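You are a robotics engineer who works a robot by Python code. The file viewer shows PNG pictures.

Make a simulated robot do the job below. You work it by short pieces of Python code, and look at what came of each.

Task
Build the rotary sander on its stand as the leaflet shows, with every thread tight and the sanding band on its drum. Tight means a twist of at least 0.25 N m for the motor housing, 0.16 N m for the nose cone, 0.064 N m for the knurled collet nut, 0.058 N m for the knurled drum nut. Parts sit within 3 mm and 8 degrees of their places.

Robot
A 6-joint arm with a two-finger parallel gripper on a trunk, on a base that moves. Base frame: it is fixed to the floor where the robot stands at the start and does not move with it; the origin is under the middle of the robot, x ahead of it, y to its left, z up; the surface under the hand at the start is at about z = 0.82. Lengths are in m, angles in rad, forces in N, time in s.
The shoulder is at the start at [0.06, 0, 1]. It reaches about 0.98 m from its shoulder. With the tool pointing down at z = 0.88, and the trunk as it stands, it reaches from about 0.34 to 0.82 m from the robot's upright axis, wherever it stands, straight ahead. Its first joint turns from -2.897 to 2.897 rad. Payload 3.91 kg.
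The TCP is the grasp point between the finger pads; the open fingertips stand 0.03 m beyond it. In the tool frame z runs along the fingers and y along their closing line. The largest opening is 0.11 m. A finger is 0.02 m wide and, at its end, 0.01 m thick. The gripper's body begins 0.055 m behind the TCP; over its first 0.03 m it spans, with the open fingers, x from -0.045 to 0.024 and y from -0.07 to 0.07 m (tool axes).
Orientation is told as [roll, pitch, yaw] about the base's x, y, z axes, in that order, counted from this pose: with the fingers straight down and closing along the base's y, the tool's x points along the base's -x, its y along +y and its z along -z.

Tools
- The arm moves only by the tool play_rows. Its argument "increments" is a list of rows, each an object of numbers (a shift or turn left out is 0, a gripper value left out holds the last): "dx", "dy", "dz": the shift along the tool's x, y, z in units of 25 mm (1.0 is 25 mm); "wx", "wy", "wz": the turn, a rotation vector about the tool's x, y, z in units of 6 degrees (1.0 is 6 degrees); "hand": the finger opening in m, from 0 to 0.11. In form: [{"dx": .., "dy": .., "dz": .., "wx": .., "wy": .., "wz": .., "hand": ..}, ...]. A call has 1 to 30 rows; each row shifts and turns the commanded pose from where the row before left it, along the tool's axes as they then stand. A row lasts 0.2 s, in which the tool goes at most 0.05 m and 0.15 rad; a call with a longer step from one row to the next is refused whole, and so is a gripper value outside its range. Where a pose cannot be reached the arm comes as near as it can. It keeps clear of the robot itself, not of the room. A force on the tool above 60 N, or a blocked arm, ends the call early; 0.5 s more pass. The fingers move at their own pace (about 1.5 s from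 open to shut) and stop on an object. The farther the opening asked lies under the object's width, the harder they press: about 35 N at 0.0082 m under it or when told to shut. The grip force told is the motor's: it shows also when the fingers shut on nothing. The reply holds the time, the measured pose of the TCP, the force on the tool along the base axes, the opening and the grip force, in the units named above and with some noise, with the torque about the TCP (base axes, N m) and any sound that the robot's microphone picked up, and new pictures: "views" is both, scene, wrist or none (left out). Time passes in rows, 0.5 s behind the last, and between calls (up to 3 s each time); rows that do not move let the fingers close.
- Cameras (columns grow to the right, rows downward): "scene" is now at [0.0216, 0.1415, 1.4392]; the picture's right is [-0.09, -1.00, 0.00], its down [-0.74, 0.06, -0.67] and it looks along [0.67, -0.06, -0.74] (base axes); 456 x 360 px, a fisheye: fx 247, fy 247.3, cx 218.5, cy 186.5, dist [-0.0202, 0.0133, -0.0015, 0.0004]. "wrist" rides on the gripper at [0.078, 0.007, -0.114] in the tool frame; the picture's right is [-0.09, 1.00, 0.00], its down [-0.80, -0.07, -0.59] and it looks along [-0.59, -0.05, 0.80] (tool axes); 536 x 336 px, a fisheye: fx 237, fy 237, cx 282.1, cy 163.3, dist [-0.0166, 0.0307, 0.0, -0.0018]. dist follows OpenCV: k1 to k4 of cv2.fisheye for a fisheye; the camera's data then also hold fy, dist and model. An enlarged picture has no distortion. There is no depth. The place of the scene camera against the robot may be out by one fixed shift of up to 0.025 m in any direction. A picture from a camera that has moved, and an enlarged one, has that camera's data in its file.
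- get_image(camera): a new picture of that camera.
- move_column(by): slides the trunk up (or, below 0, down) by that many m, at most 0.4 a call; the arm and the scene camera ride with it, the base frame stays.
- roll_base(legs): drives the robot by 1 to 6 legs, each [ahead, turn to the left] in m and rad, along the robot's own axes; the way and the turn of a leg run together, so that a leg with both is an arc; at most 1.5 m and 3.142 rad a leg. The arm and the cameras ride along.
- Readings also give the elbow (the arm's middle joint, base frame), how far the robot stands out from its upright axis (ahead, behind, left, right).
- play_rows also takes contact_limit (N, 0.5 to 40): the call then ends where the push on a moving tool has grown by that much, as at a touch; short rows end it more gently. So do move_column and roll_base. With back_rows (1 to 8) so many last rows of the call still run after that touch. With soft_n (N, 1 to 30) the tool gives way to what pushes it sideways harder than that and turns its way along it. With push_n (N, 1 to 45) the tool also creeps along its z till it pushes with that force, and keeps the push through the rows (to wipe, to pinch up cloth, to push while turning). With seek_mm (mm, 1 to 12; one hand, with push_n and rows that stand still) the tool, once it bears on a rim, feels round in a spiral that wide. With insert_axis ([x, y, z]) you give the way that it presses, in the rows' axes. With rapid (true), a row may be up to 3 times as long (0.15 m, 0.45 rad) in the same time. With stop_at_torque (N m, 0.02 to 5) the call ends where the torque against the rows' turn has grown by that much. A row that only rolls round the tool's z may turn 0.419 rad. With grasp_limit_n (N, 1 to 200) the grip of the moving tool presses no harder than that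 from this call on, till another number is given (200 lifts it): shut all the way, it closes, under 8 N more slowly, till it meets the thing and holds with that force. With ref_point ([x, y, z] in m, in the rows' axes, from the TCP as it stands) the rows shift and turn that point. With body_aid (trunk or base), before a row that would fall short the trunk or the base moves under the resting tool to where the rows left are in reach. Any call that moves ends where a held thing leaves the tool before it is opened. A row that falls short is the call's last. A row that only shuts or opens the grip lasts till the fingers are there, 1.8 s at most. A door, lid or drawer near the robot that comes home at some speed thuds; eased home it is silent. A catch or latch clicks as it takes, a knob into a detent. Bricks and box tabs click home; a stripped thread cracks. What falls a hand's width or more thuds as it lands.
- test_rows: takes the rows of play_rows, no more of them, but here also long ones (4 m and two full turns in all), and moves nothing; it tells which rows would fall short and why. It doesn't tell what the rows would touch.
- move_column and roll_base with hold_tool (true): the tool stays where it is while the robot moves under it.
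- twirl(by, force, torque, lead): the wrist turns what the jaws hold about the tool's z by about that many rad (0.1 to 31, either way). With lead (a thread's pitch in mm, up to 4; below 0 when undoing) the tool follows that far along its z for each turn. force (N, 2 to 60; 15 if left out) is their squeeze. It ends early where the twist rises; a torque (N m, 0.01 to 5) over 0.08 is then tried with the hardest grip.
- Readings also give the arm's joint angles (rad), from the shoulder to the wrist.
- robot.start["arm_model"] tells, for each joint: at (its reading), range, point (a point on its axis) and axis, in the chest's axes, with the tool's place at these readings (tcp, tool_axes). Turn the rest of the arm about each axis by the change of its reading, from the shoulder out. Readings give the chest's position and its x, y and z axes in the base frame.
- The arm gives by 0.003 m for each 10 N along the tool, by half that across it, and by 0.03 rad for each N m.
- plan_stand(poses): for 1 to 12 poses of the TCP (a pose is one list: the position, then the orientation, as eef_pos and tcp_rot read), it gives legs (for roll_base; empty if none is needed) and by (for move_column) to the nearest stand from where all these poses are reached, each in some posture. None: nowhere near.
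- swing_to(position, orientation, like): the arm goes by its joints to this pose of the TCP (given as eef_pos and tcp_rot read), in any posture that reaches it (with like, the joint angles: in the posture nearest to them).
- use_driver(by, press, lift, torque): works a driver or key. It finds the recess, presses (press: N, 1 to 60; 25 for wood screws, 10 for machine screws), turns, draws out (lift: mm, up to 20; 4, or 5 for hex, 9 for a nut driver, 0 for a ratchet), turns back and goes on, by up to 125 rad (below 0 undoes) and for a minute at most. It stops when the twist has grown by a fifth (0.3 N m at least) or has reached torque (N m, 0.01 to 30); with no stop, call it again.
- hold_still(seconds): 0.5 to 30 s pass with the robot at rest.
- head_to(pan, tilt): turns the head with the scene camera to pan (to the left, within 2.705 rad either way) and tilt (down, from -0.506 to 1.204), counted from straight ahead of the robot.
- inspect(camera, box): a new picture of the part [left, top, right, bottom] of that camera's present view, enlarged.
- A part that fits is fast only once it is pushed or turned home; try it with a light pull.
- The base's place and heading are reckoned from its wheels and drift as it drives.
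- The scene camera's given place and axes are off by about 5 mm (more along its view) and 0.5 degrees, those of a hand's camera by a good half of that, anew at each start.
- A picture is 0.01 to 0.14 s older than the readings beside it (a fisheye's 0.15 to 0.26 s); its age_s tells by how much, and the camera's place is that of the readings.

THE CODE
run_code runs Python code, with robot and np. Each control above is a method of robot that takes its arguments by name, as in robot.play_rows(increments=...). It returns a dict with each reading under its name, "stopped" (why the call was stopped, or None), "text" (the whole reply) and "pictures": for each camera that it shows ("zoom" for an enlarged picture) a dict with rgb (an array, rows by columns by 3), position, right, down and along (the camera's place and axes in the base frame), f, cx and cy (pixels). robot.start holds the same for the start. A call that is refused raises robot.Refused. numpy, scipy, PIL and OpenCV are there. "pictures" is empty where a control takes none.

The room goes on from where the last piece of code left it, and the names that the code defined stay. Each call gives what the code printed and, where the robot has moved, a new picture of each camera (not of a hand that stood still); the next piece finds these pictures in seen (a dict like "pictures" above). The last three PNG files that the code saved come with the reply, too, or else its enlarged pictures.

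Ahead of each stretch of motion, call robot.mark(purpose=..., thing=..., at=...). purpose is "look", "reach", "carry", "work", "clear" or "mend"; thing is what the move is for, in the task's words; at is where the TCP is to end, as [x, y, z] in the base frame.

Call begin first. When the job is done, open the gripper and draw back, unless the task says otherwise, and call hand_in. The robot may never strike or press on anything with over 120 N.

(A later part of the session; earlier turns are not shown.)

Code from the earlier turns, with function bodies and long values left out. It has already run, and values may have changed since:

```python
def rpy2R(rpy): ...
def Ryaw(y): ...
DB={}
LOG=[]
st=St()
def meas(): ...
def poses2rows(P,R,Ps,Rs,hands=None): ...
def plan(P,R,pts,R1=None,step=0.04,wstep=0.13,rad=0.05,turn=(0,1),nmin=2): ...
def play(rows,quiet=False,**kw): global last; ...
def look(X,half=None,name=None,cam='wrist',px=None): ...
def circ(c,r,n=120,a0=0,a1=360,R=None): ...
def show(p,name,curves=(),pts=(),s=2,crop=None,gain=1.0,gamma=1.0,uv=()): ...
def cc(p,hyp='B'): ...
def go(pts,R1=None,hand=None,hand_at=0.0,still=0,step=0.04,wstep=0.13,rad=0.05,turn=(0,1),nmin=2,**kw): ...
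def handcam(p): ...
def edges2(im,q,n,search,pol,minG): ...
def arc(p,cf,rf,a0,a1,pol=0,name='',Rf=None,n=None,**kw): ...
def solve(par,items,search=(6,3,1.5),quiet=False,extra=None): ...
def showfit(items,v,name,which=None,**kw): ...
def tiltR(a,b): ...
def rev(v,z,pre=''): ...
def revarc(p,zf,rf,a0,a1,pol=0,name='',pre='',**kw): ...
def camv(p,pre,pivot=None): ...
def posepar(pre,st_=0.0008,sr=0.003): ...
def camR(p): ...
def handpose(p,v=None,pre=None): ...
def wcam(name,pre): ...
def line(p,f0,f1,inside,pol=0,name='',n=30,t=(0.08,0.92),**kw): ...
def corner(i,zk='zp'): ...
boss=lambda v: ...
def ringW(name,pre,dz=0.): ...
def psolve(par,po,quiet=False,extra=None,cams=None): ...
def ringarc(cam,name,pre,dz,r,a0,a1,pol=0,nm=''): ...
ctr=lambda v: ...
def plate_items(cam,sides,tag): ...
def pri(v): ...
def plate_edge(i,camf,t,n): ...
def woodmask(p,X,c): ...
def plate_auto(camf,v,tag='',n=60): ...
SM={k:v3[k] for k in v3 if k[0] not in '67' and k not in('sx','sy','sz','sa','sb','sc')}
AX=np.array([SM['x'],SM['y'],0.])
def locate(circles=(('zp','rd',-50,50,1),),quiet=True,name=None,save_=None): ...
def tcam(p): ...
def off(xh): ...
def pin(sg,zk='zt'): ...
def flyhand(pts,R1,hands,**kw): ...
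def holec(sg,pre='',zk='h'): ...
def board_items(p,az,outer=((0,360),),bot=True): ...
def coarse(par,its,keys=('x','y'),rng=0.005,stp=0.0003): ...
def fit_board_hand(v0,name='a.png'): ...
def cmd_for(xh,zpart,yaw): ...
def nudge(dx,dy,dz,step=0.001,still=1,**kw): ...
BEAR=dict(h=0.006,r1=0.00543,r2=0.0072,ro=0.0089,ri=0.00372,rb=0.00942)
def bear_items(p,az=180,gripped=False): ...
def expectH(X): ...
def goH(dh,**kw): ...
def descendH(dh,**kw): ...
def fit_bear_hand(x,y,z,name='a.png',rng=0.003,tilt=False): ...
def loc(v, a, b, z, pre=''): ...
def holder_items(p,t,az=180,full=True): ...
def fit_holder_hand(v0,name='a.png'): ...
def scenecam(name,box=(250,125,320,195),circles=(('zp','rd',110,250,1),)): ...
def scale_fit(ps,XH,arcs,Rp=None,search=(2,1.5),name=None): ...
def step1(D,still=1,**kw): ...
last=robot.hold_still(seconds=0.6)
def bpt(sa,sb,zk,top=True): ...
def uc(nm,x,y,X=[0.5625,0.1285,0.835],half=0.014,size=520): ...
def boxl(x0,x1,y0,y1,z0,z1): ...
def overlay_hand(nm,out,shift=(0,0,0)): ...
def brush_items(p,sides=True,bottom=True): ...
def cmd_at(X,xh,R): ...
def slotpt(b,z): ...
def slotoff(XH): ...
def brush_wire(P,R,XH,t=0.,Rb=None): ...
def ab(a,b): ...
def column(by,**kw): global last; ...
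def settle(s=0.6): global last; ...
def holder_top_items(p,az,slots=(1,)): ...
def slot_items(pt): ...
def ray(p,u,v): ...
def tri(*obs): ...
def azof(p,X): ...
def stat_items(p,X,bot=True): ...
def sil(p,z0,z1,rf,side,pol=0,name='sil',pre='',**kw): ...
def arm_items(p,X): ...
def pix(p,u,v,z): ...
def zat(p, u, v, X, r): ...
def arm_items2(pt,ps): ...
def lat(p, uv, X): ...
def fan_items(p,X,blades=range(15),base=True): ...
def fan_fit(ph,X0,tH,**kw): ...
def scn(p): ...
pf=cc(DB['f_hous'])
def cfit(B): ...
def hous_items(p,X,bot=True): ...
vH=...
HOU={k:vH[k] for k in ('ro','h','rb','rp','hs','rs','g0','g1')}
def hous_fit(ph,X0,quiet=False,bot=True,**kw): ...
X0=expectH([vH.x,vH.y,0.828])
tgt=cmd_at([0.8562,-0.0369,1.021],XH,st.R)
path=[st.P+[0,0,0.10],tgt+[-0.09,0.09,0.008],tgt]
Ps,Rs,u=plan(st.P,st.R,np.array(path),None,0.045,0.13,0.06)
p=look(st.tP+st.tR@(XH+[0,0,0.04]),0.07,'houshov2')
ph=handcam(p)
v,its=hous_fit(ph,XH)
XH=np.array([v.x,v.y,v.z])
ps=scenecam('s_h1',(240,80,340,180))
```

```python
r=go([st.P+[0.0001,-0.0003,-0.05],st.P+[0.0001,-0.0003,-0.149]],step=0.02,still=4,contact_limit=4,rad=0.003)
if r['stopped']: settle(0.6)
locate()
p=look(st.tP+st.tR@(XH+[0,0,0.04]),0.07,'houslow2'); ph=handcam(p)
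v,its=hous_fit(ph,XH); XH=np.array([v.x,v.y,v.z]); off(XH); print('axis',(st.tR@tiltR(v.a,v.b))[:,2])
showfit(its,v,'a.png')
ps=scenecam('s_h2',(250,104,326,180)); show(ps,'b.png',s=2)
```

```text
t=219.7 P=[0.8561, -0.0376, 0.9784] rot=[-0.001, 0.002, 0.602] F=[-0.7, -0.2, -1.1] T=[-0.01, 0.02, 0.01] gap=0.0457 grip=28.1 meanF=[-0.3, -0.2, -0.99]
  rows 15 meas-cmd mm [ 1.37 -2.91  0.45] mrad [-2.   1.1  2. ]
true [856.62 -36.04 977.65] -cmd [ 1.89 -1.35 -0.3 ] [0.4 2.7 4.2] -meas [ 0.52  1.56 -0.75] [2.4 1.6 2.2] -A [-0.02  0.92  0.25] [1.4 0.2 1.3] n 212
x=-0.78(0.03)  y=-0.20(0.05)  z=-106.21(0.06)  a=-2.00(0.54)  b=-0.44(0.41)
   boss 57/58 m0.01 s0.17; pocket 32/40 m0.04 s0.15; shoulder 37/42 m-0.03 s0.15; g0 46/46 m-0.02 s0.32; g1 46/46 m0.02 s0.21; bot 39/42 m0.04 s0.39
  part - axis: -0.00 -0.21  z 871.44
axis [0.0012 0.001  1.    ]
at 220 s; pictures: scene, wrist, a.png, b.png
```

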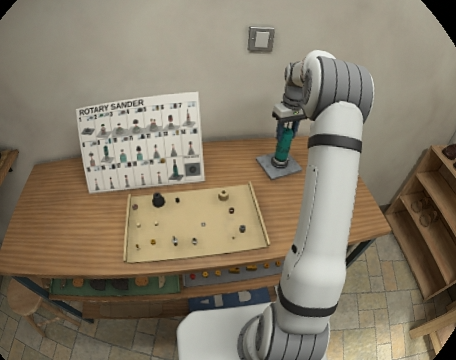

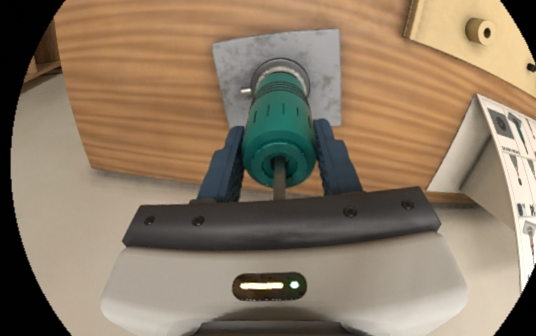

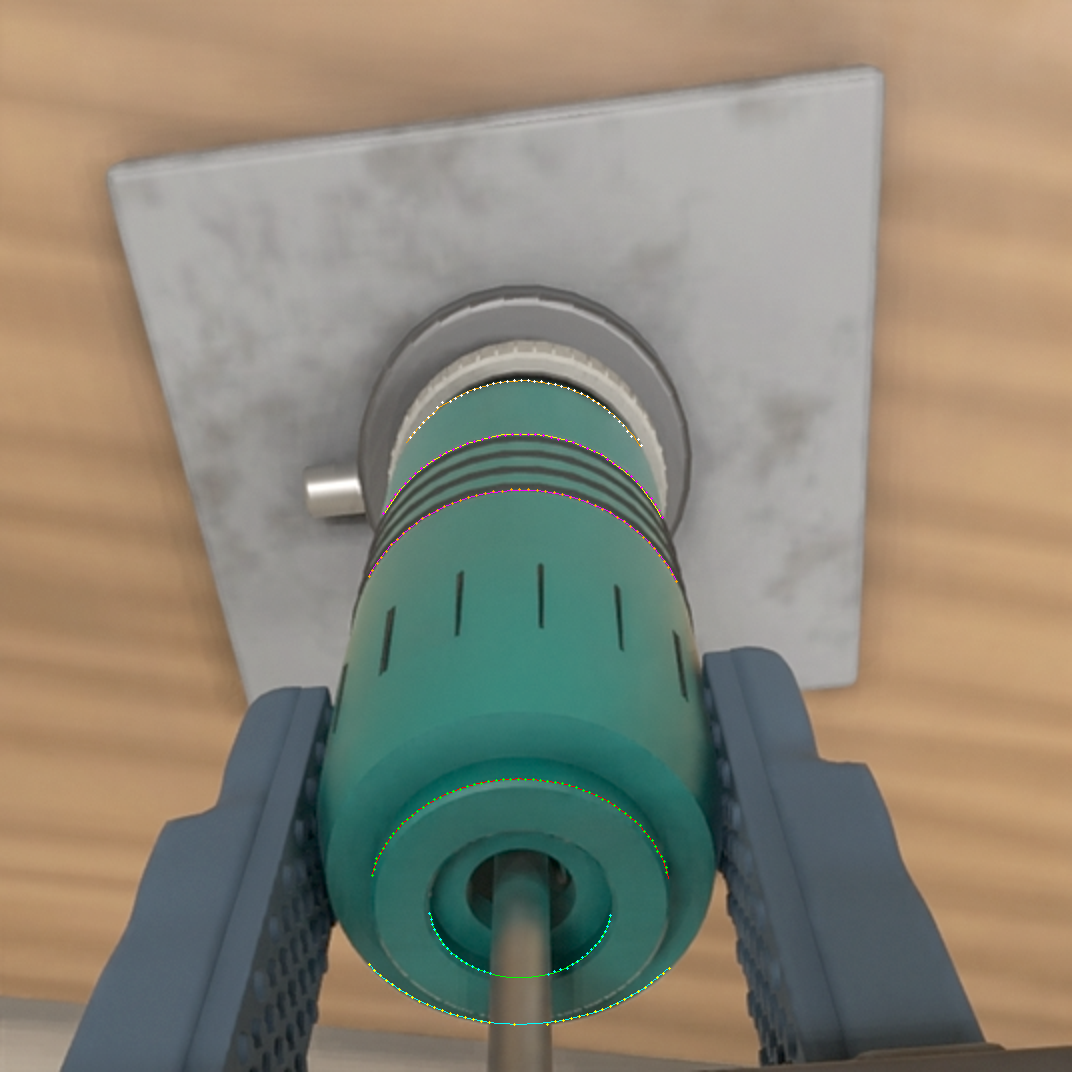

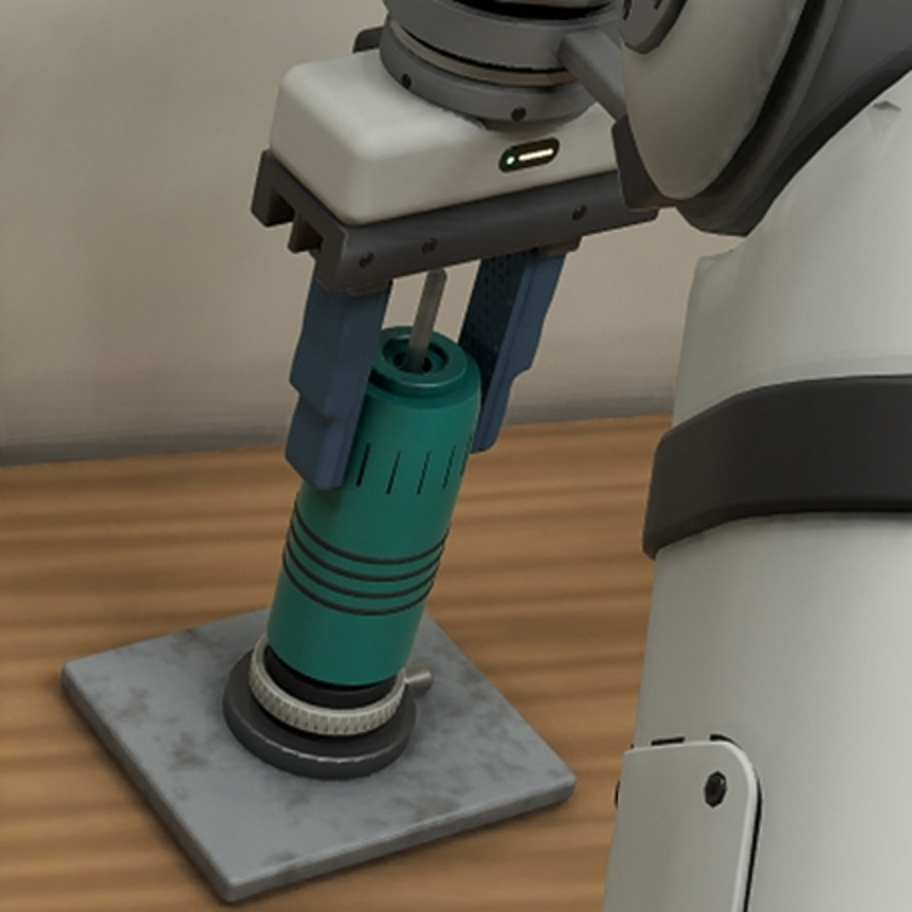

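```python
r=go([st.P+[0.0,0.0001,-0.014]],step=0.002,still=3,contact_limit=4)
if r['stopped']: settle(0.6)
locate()
p=look(st.tP+st.tR@(XH+[0,0,0.04]),0.07,'houslow3'); ph=handcam(p)
v,its=hous_fit(ph,XH); XH=np.array([v.x,v.y,v.z]); off(XH); print('axis',(st.tR@tiltR(v.a,v.b))[:,2])
ps=scenecam('s_h3',(250,104,326,180)); show(ps,'b.png',s=4,crop=(90,260,260,420)); print(last['text'])
```

```text
t=221.8 P=[0.857, -0.036, 0.9697] rot=[0.001, 0.004, 0.602] F=[-1.5, -1.0, 0.3] T=[-0.05, 0.06, -0.01] gap=0.0457 grip=28.0 STOP:stopped in row 8: the force on the tool changed by as much as was asked; the commanded pose now lies on the row's line, as far along as the tool got
  rows 14 meas-cmd mm [ 2.27 -1.37 -0.01] mrad [-1.4  3.9  2. ]
t=222.4 P=[0.857, -0.036, 0.9697] rot=[0.001, 0.004, 0.602] F=[-1.5, -1.3, -0.4] T=[-0.02, 0.05, 0.0] gap=0.0457 grip=27.8 meanF=[-1.23, -1.16, 0.22]
true [856.89 -35.8  969.29] -cmd [ 2.16 -1.17 -0.42] [-0.3  4.6  4. ] -meas [-0.11  0.2  -0.41] [1.1 0.8 2. ] -A [0.29 2.1  0.81] [1.6 1.2 0.3] n 211
x=-0.51(0.03)  y=-0.16(0.05)  z=-106.19(0.07)  a=-1.66(0.48)  b=-4.01(0.40)
   boss 57/58 m-0.01 s0.19; pocket 34/40 m0.06 s0.24; shoulder 38/42 m-0.06 s0.21; g0 46/46 m0.03 s0.32; g1 46/46 m0.05 s0.20; bot 41/42 m-0.01 s0.29
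  part - axis: 0.26 0.12  z 863.11
axis [ 0.0004 -0.0006  1.    ]
time: 222.4
eef_pos: [0.857, -0.036, 0.9697]
tcp_rot: [0.001, 0.004, 0.602]
wrist_force: [-1.5, -1.3, -0.4]
mean force: [-1.23, -1.16, 0.22]
ft_torque: [-0.02, 0.05, 0.0]
finger_gap: 0.0457
grip_force: 27.8
joint angles: [0.271, 0.649, 0.0, 1.354, -0.002, 1.14, -0.531]
elbow: [0.5061, -0.0604, 1.2976]
trunk travel left (down, up): [-0.425, 0.185]
robot x, y, heading: [0.1775, -0.1023, 0.343]
stands out: [0.711, 0.26, 0.263, 0.263]
chest position: [0.1769, -0.0999, 1.0003]
chest axes: [[0.9426, 0.3338, 0.0], [-0.3338, 0.9426, 0.0001], [0.0001, -0.0001, 1.0]]
head pan, tilt: [-0.087, 0.831]
at 222 s; pictures: scene, wrist, b.png
```

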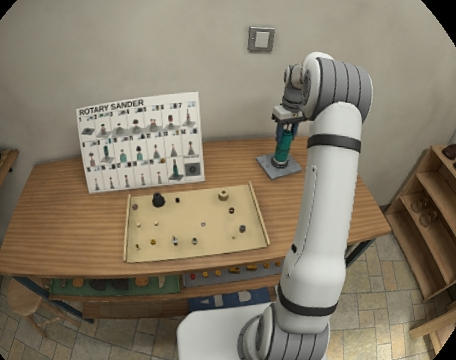

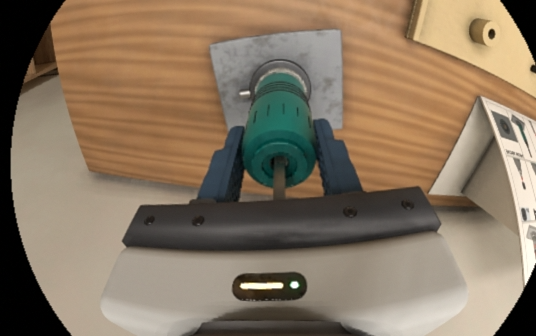

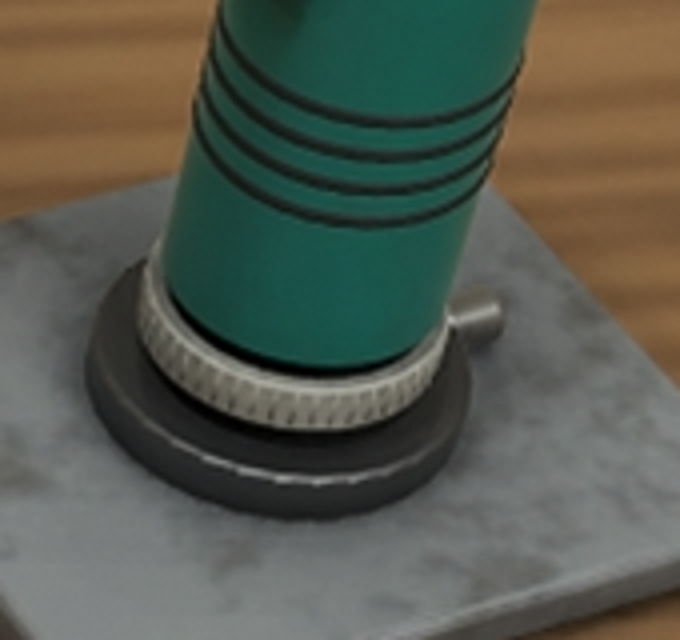

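```python
robot.mark(purpose='work',thing='motor housing',at=[0.8558,-0.0364,0.965])
def shiftrow(D,**k): d=st.R.T@np.array(D)/0.025; return dict(dx=float(d[0]),dy=float(d[1]),dz=float(d[2]),**k)
def resync():
    Pm,Rm=meas(); st.P=Pm-np.array([0.001,-0.0016,0.0]); st.R=Ryaw(last['tcp_rot'][2]-0.001)
rows=[shiftrow([-0.0005,-0.0005,0],wz=1.2)]+[{'wz':2.4}]+[{'wz':3.0}]*8+[{'wz':2.0},{'wz':1.0}]+[{'dx':0.0}]*2
z0=st.tP[2]
r=play(rows,push_n=4,stop_at_torque=0.3); print(r['text'][:600])
resync(); locate()
p=look(st.tP+st.tR@(XH+[0,0,0.04]),0.07,'houst1'); ph=handcam(p)
v,its=hous_fit(ph,XH); XH=np.array([v.x,v.y,v.z]); off(XH); print('axis',(st.tR@tiltR(v.a,v.b))[:,2]); showfit(its,v,'a.png')
ps=scenecam('s_h4',(250,104,326,180)); show(ps,'b.png',s=4,crop=(90,260,260,420))
```

```text
t=225.3 P=[0.8565, -0.0373, 0.9692] rot=[-0.001, 0.001, -2.608] F=[0.3, -0.5, 2.6] T=[0.11, -0.21, 0.04] gap=0.0457 grip=28.2 meanF=[1.87, 0.07, 3.65]
time: 225.3
eef_pos: [0.8565, -0.0373, 0.9692]
tcp_rot: [-0.001, 0.001, -2.608]
wrist_force: [0.3, -0.5, 2.6]
mean force: [1.87, 0.07, 3.65]
ft_torque: [0.11, -0.21, 0.04]
finger_gap: 0.0457
grip_force: 28.2
joint angles: [0.271, 0.649, 0.0, 1.36, 0.002, 1.131, 2.677]
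elbow: [0.5061, -0.0604, 1.2976]
joints allow a turn about the tool's z of: [0.349, -5.585]
trunk travel left (down, up): [-0.425, 0.185]
robot x, y, heading: [0.1775, -0.1023, 0.343]
stands out: [0.762, 0.26, 0.263, 0.263]
chest position: [0.177, -0.0998, 1.0004]
chest axes: [[0.9426, 0.3338, -0.0002], [-0.3338, 0.9426, 0.0], [0
true [856.31 -36.57 968.44] -cmd [ 0.81 -0.87 -0.76] [ 0.8  1.5 14.6] -meas [-0.19  0.73 -0.76] [-0.5  1.8 13.6] -A [-1.98  0.98  0.8 ] [-1.2  4.  13.1] n 171
x=-0.48(0.03)  y=-0.18(0.05)  z=-105.90(0.07)  a=-2.04(0.55)  b=-5.46(0.41)
   boss 45/58 m0.02 s0.16; pocket 26/40 m0.36 s0.37; shoulder 37/42 m-0.10 s0.13; g0 46/46 m0.03 s0.44; g1 46/46 m0.01 s0.21; bot 37/42 m-0.11 s0.34
  part - axis: 0.66 0.30  z 862.54
axis [0.0072 0.0003 1.    ]
at 225 s; pictures: scene, wrist, a.png, b.png
```

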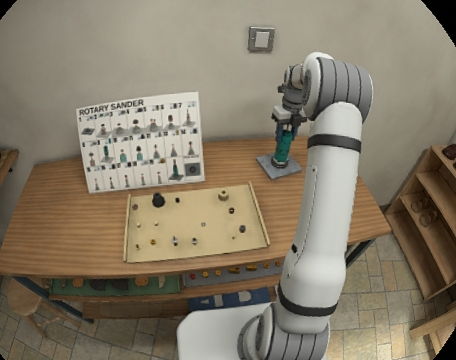

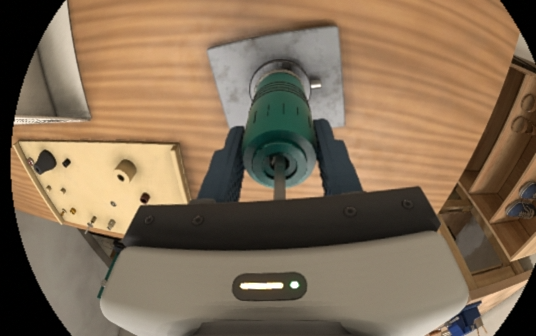

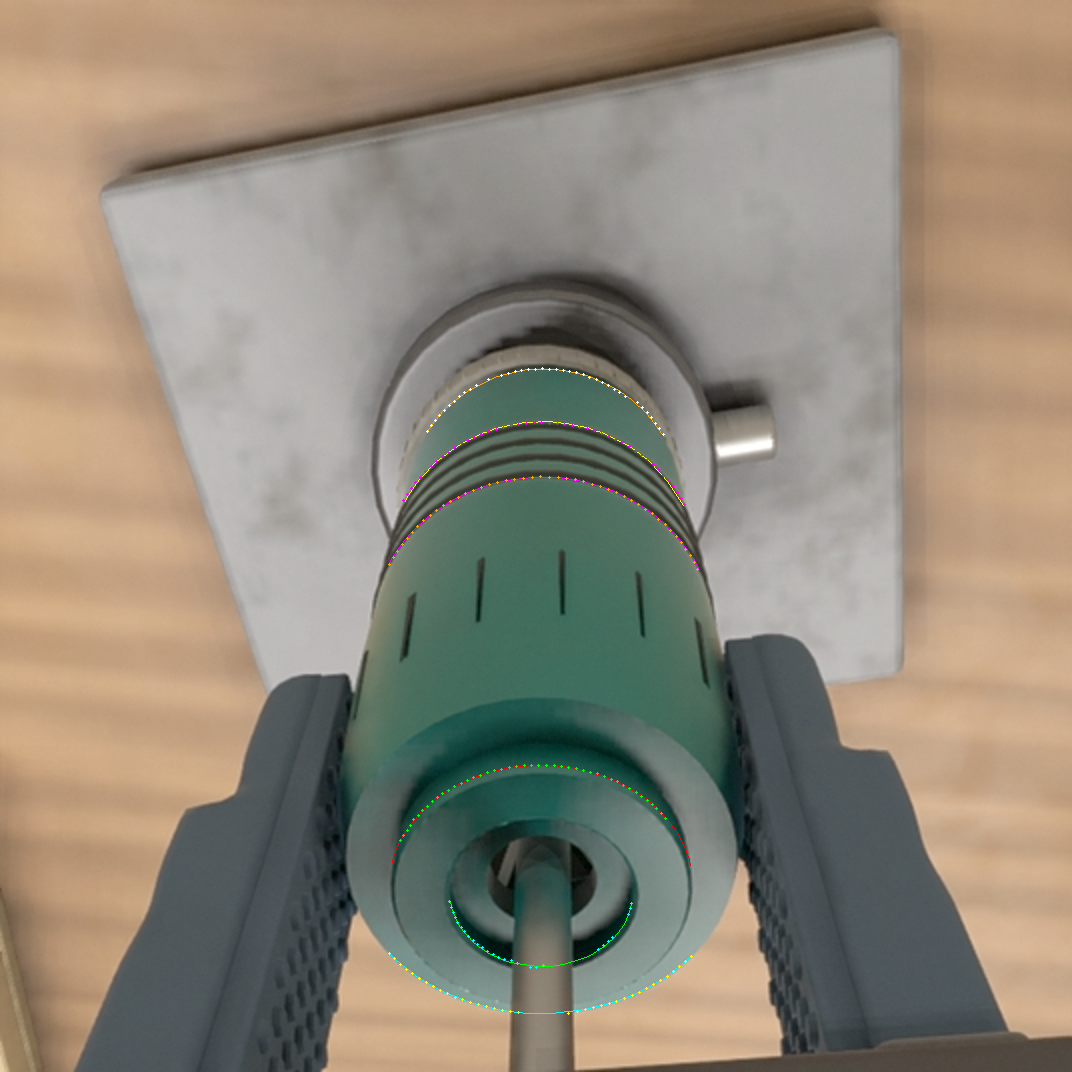

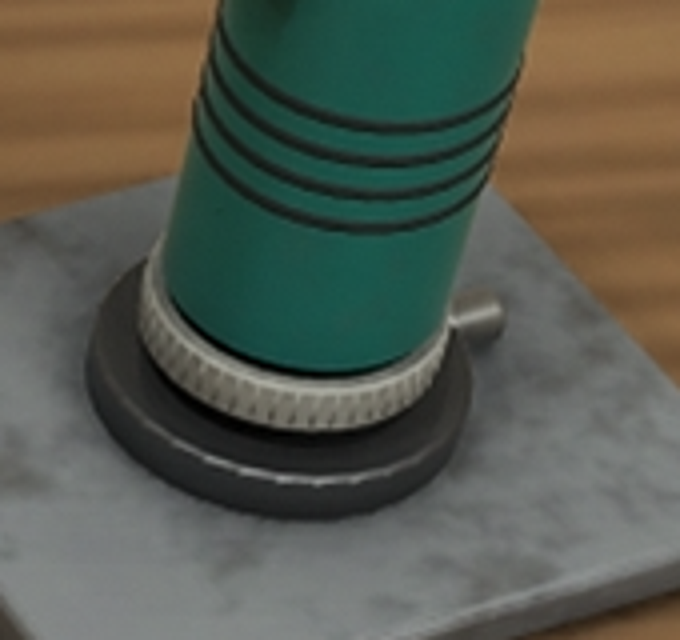

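```python
r=robot.twirl(by=18,force=15,torque=0.33,lead=2.0); last=r; LOG.append(r['text']); print(r['text'])
resync(); locate()
ps=scenecam('s_h5',(250,104,326,180)); show(ps,'b.png',s=4,crop=(90,260,260,420))
p=look([AX[0],AX[1],0.90],0.07,'houst2'); pt=tcam(p)
v,its=hous_fit(pt,[AX[0],AX[1],0.859]); showfit(its,v,'a.png')
```

```text
time: 272.2
eef_pos: [0.8571, -0.0364, 0.9652]
tcp_rot: [-0.004, -0.005, -1.863]
wrist_force: [-0.5, -0.7, -0.2]
mean force: [0.06, -0.21, 0.05]
ft_torque: [0.06, -0.02, -0.04]
finger_gap: 0.0689
grip_force: 0.0
joint angles: [0.269, 0.656, 0.0, 1.356, -0.002, 1.133, 1.936]
elbow: [0.5077, -0.0593, 1.2942]
trunk travel left (down, up): [-0.425, 0.185]
robot x, y, heading: [0.1775, -0.1023, 0.343]
stands out: [0.739, 0.26, 0.263, 0.263]
chest position: [0.177, -0.0998, 1.0003]
chest axes: [[0.9426, 0.3338, -0.0002], [-0.3338, 0.9426, 0.0], [0.0002, 0.0001, 1.0]]
head pan, tilt: [-0.087, 0.831]
fingers rolled: 9.669
strokes: 5
stopped: the twist at the wrist rose to the torque asked for
true [852.91 -33.94 963.5 ] -cmd [-3.19  0.86 -1.7 ] [-26.3 -12.3   3.2] -meas [-4.19  2.46 -1.7 ] [-22.6 -17.6   2.3] -A [-3.98  1.37 -0.32] [-24.  -16.9   6.5] n 213
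x=853.87(0.09)  y=-33.91(0.05)  z=858.99(0.11)  a=-4.46(0.76)  b=-5.47(0.93)
   boss 37/58 m0.13 s0.58; pocket 29/40 m-0.21 s0.37; shoulder 29/42 m0.36 s0.50; g0 19/46 m-0.17 s0.66; g1 40/46 m-0.39 s0.46; bot 31/42 m0.37 s0.44
at 272 s; pictures: scene, wrist, b.png, a.png
```

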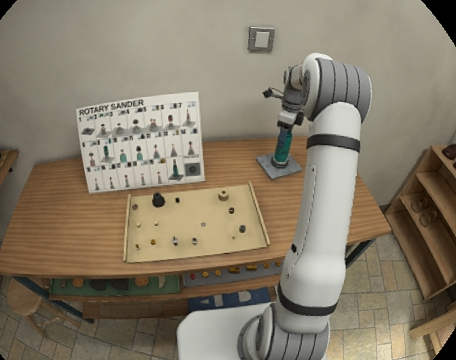

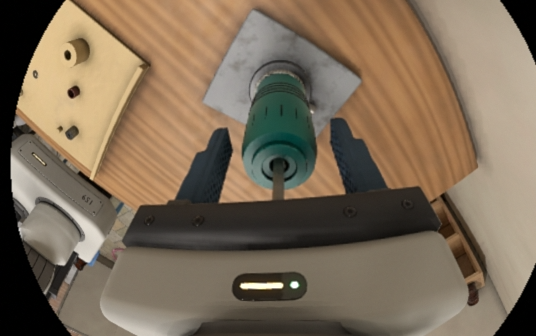

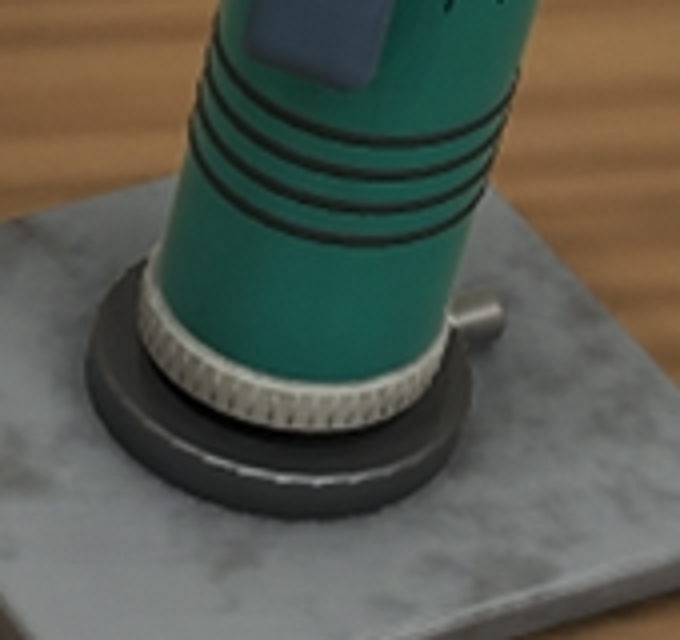

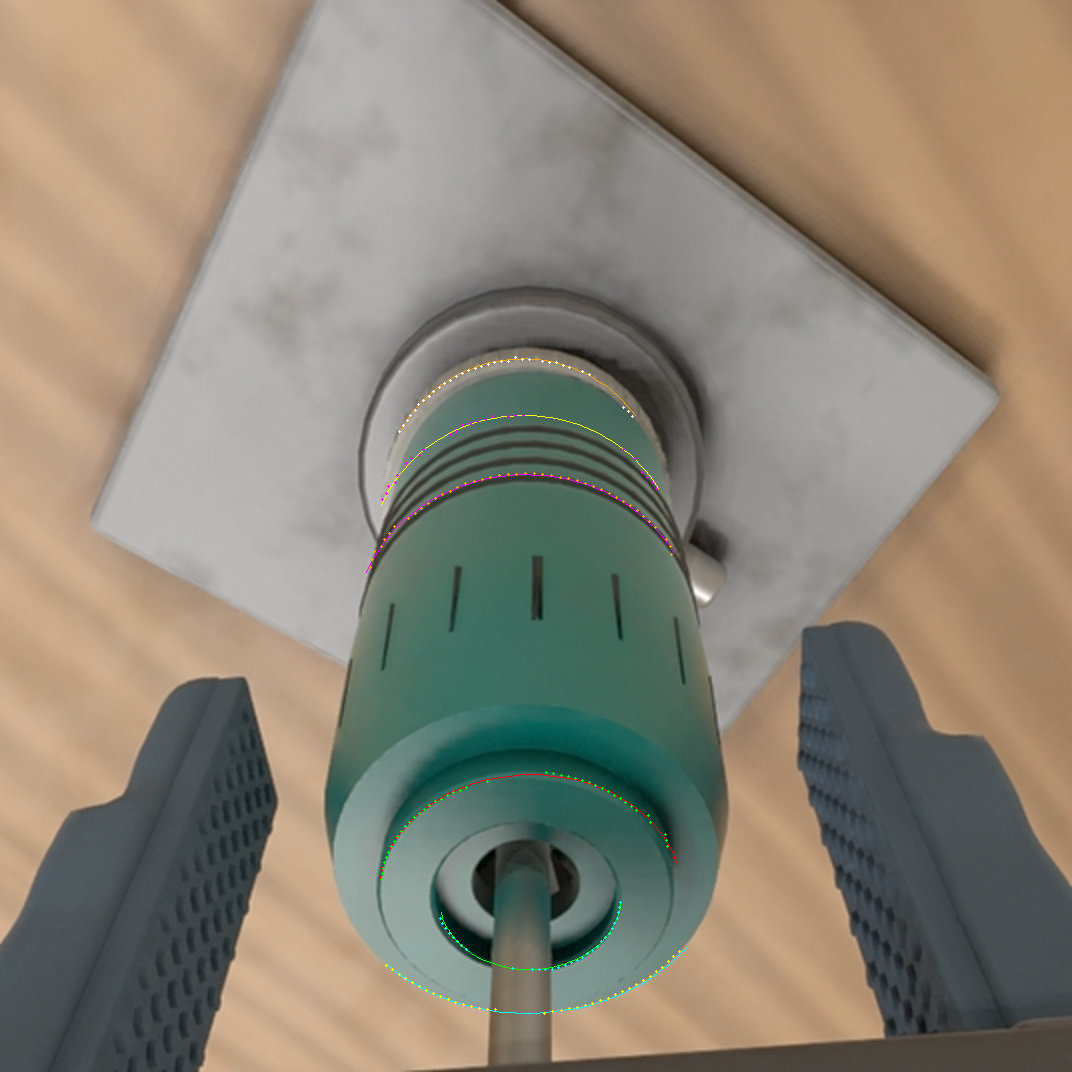

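```python
print(BEAR)
pb=cc(DB['f_bear']); 
c=pix(pf,720,349,0.834); print(c)
show(pb,'a.png',curves=[circ(c,0.0095)])
pw=cc(DB['houshov'])
print('rim base',pix(pf,815,260,0.828),pix(pf,895,482,0.828))
print('rim top in',pix(pw,648,1055,0.840),pix(pw,880,20,0.840),'out',pix(pw,683,1060,0.840),pix(pw,943,10,0.840))
print(tri((pf,956/2,488/2),(pw,647/2,1060/2)))
```

```text
{'h': 0.0064, 'r1': 0.00547, 'r2': 0.00727, 'ro': 0.0089, 'ri': 0.00372, 'rb': 0.00947}
[0.5381 0.394  0.834 ]
rim base [0.5334 0.4112 0.828 ] [0.5764 0.428  0.828 ]
rim top in [0.5745 0.4271 0.84  ] [0.4048 0.3559 0.84  ] out [0.5721 0.4341 0.84  ] [0.3996 0.3625 0.84  ]
(array([0.5754, 0.4275, 0.8403]), [array([0.1, 0.1]), array([ 0. , -0.2])])
at 272 s; pictures: a.png
```

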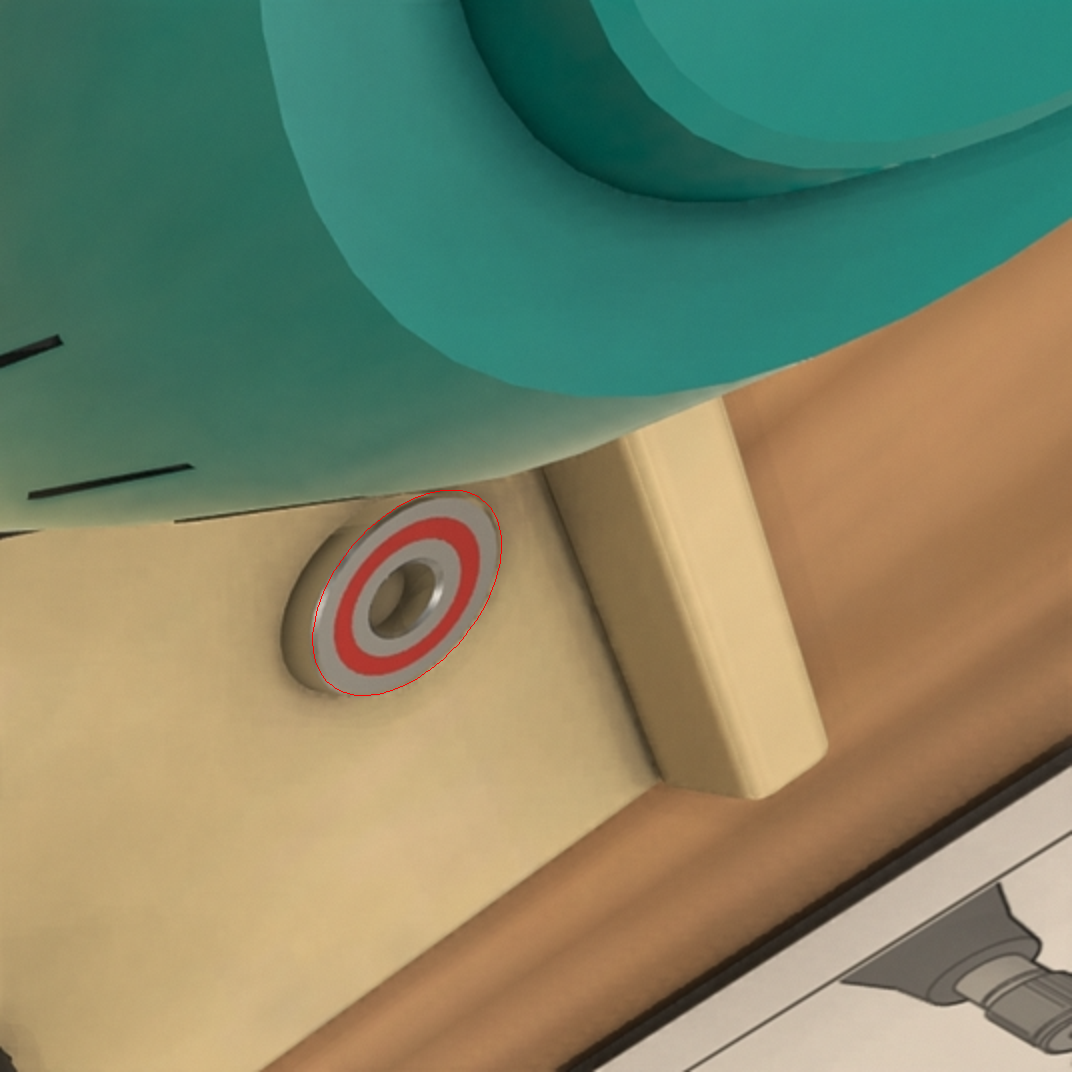

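```python
locate(save_='a.png',quiet=False); print(dict(SM))
```

```text
hx=-4.26(0.30)  hy=2.46(0.49)  hz=-1.70(0.12)  ha=-22.66(3.57)  hb=-18.05(2.02)  hc=2.57(0.74)
   e0 12/12 m0.04 s0.06; e0 25/25 m0.02 s0.07; e1 31/36 m0.01 s0.61; e1 18/20 m-0.68 s0.67; e2 60/60 m0.03 s0.12; e3 24/24 m-0.11 s0.31; zp 21/38 m0.07 s0.82
true [852.84 -33.94 963.5 ] -cmd [-3.26  0.86 -1.7 ] [-26.3 -12.8   3.5] -meas [-4.26  2.46 -1.7 ] [-22.7 -18.1   2.6] -A [-4.05  1.36 -0.31] [-24.  -17.4   6.8] n 215
{'z': 0.0, 'ro': 0.0259, 'ri': 0.0225, 'x': np.float64(0.8558064980302512), 'y': np.float64(-0.036377455542588887), 'zb': np.float64(0.8687734181523318), 'rbi': np.float64(0.009916763631008218), 'rbo': np.float64(0.011320603980026357), 'zc': np.float64(0.864729912984464), 'rci': np.float64(0.020011493172294285), 'rco': np.float64(0.02181866664438006), 'zs': np.float64(0.8512840071168023), 'rs': np.float64(0.024260832716203374), 'zd': np.float64(0.8446625179277046), 'rd': np.float64(0.03268895133369393), 'zp': np.float64(0.8347731078543638), 'pa': np.float64(0.05999621003082913), 'pb': np.float64(0.06997135306815783), 'th': np.float64(0.6262901172070284), 'rr': np.float64(0.003745357135365588), 'ph': np.float64(0.012719694949167821), 'rp': 0.01562775, 'tp': 0.628, 'zt': np.float64(0.8726191329092384), 'zf': np.float64(0.8605591329092384), 'zbf': np.float64(0.8667901329092383)}
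at 272 s; pictures: a.png
```

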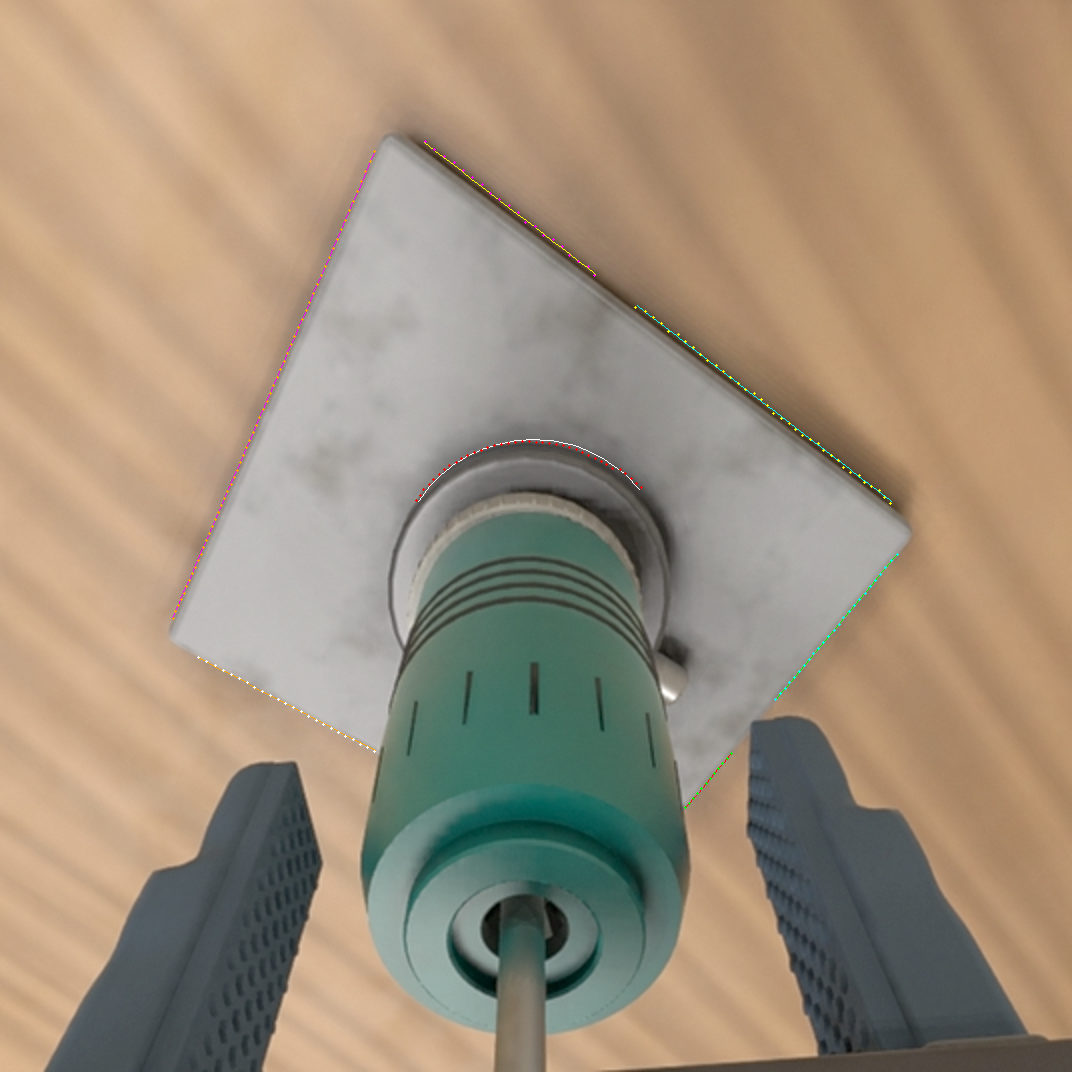

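```python
bx=np.array([0.5381,0.394])
st.P=meas()[0]-np.array([0.001,-0.001,0.0]); st.R=rpy2R(last['tcp_rot'])
OFFS=np.array([0.0005,-0.002,0.0])
R7=Ryaw(-1.174)
hov=np.r_[bx,0.886]-OFFS
robot.mark(purpose='reach',thing='second bearing',at=[float(bx[0]),float(bx[1]),0.860])
flyhand([st.P+[0,0,0.11],hov+[0.025,-0.04,0.10],hov],R7,[(0.2,0.030)],turn=(0.17,0.85),still=4,rad=0.04,step=0.045)
p=look([bx[0],bx[1],0.833],0.025,'be2hov'); pw=cc(p)
its=bear_items(pw)[:2]
par=dict(BEAR,x=(bx[0],.003),y=(bx[1],.003),z=0.828)
v=solve(coarse(par,its,rng=0.004),its,(4,2,1.5)); showfit(its,v,'a.png'); print(expectH([v.x,v.y,0.828])*1000,last['joint angles'])
```

```text
t=276.9 P=[0.537, 0.3961, 0.887] rot=[-0.003, 0.004, -1.175] F=[0.7, 0.0, -0.2] T=[-0.02, 0.04, -0.03] gap=0.0298 grip=0.0 meanF=[0.25, 0.15, -0.06]
  rows 23 meas-cmd [-0.6  0.1  1. ]
x=539.79(0.01)  y=393.88(0.01)
   red_i 140/140 m-0.05 s0.07; red_o 140/140 m0.24 s0.11
[  3.3647   1.8957 -58.9816] [-0.665, 0.609, 0.0, 1.676, 0.005, 0.855, 2.176]
at 277 s; pictures: scene, wrist, a.png
```

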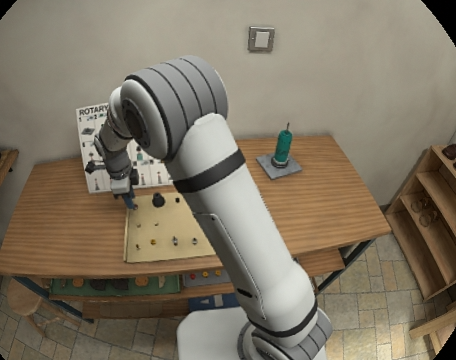

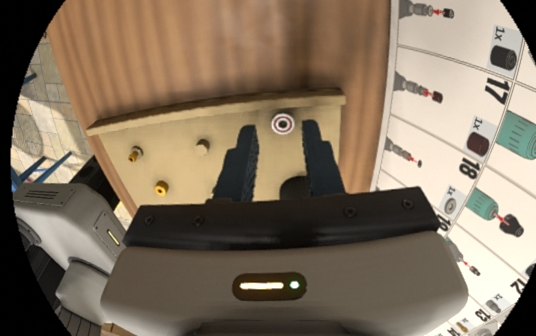

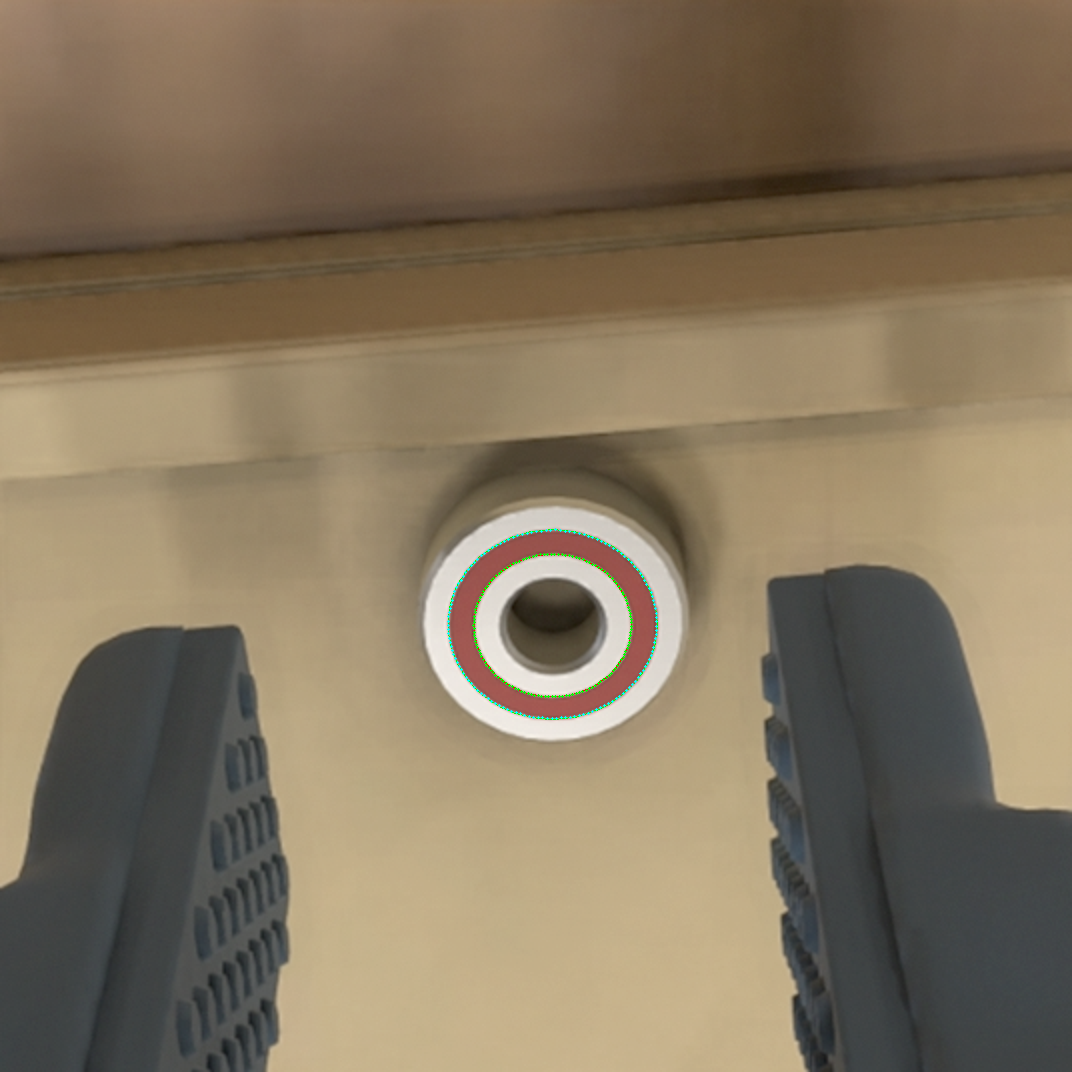

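```python
psA=scenecam('s_h6',(250,104,326,180))
eh=expectH([v.x,v.y,0.828]); bw=np.array([v.x,v.y,0.828])
descendH([eh[0]*0.9,eh[1]*0.9,-0.0262],step=0.01,hand=0.026,hand_at=0.5,still=3)
e2=expectH(bw); print(e2*1000)
vb=fit_bear_hand(*e2,rng=0.003)
show(psA,'b.png',s=2)
```

```text
t=278.4 P=[0.54, 0.3925, 0.8616] rot=[-0.003, 0.004, -1.175] F=[0.6, -0.1, -0.8] T=[-0.01, -0.01, -0.03] gap=0.0258 grip=0.1 meanF=[0.14, 0.13, -0.25]
  rows 7 meas-cmd mm [-0.34 -1.37  1.8 ] mrad [ 2.5  4.3 -1. ]
[ -1.2152   0.4395 -33.604 ]
x=-1.77(0.05)  y=0.30(0.01)  z=-32.33(0.10)
   red_i 140/140 m-0.06 s0.14; red_o 140/140 m0.05 s0.16
at 278 s; pictures: scene, wrist, a.png, b.png
```

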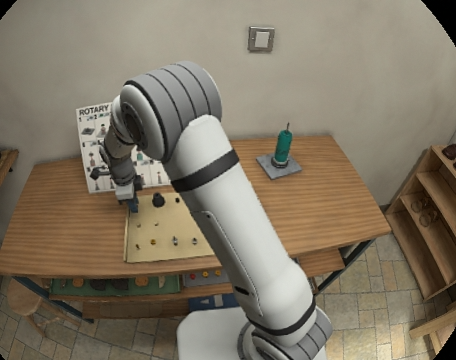

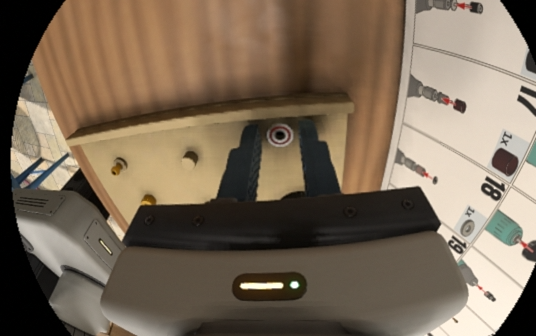

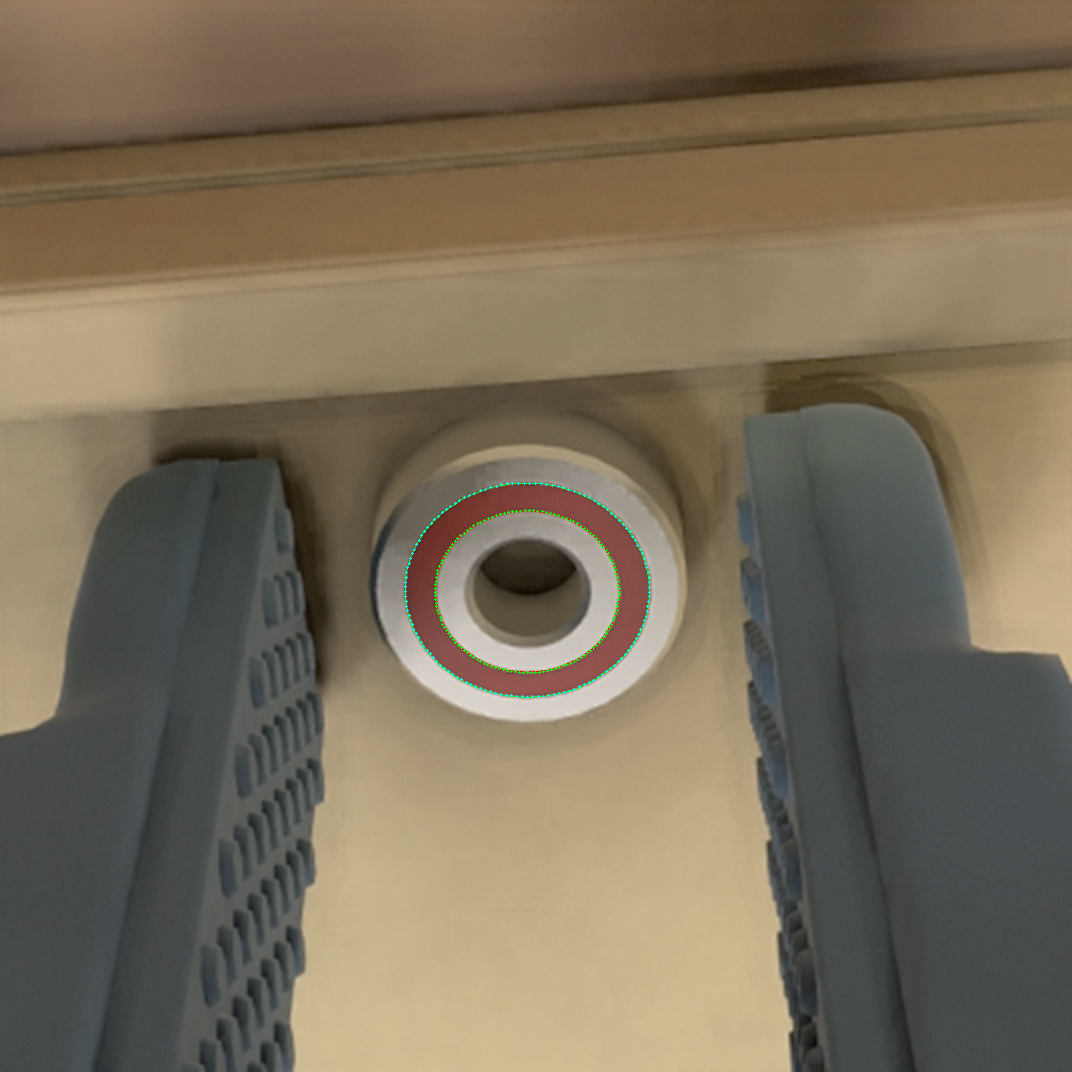

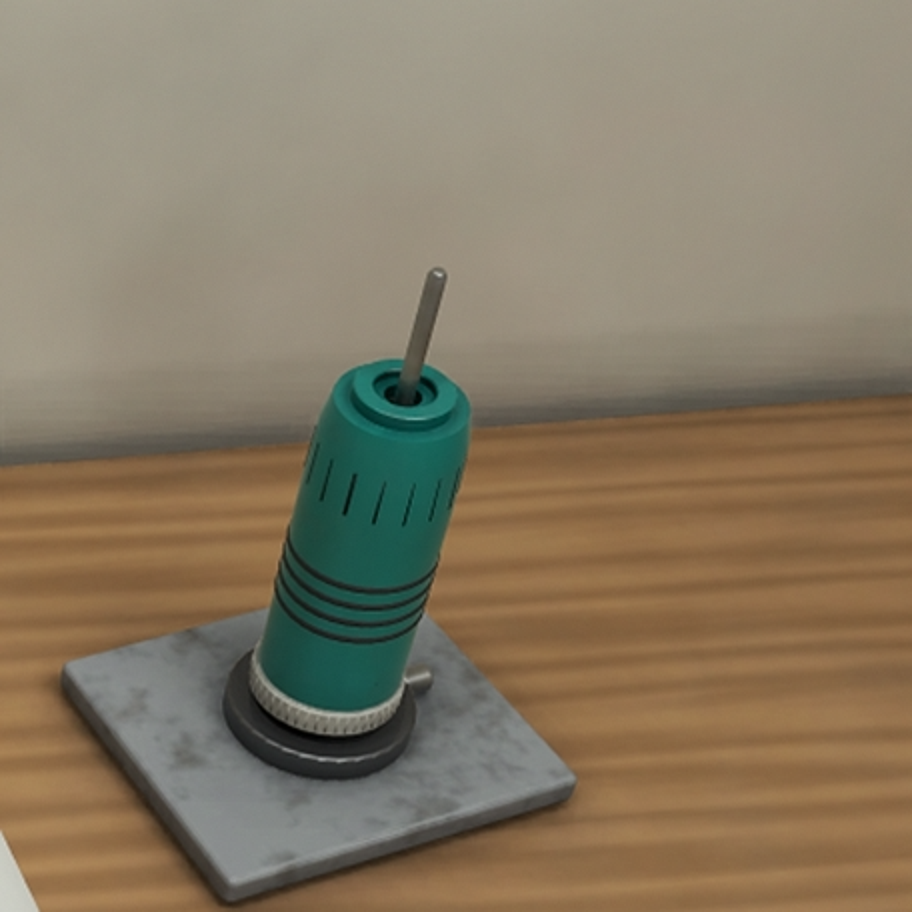

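```python
r=play([{'hand':0.015}]+[{'dx':0.0}]*3,grasp_limit_n=12)
vb2=fit_bear_hand(vb.x,0.0,vb.z,rng=0.002,tilt=True)
```

```text
t=280.0 P=[0.5405, 0.3927, 0.8611] rot=[0.004, 0.001, -1.177] F=[0.2, 0.2, 0.1] T=[-0.02, -0.03, -0.01] gap=0.0182 grip=9.8 meanF=[-0.02, -0.06, 0.02]
x=-1.48(0.11)  y=0.09(0.02)  z=-32.01(0.16)  a=3.20(3.48)  b=-5.79(3.55)
   red_i 140/140 m-0.07 s0.19; red_o 140/140 m0.06 s0.17
at 280 s; pictures: scene, wrist, a.png
```

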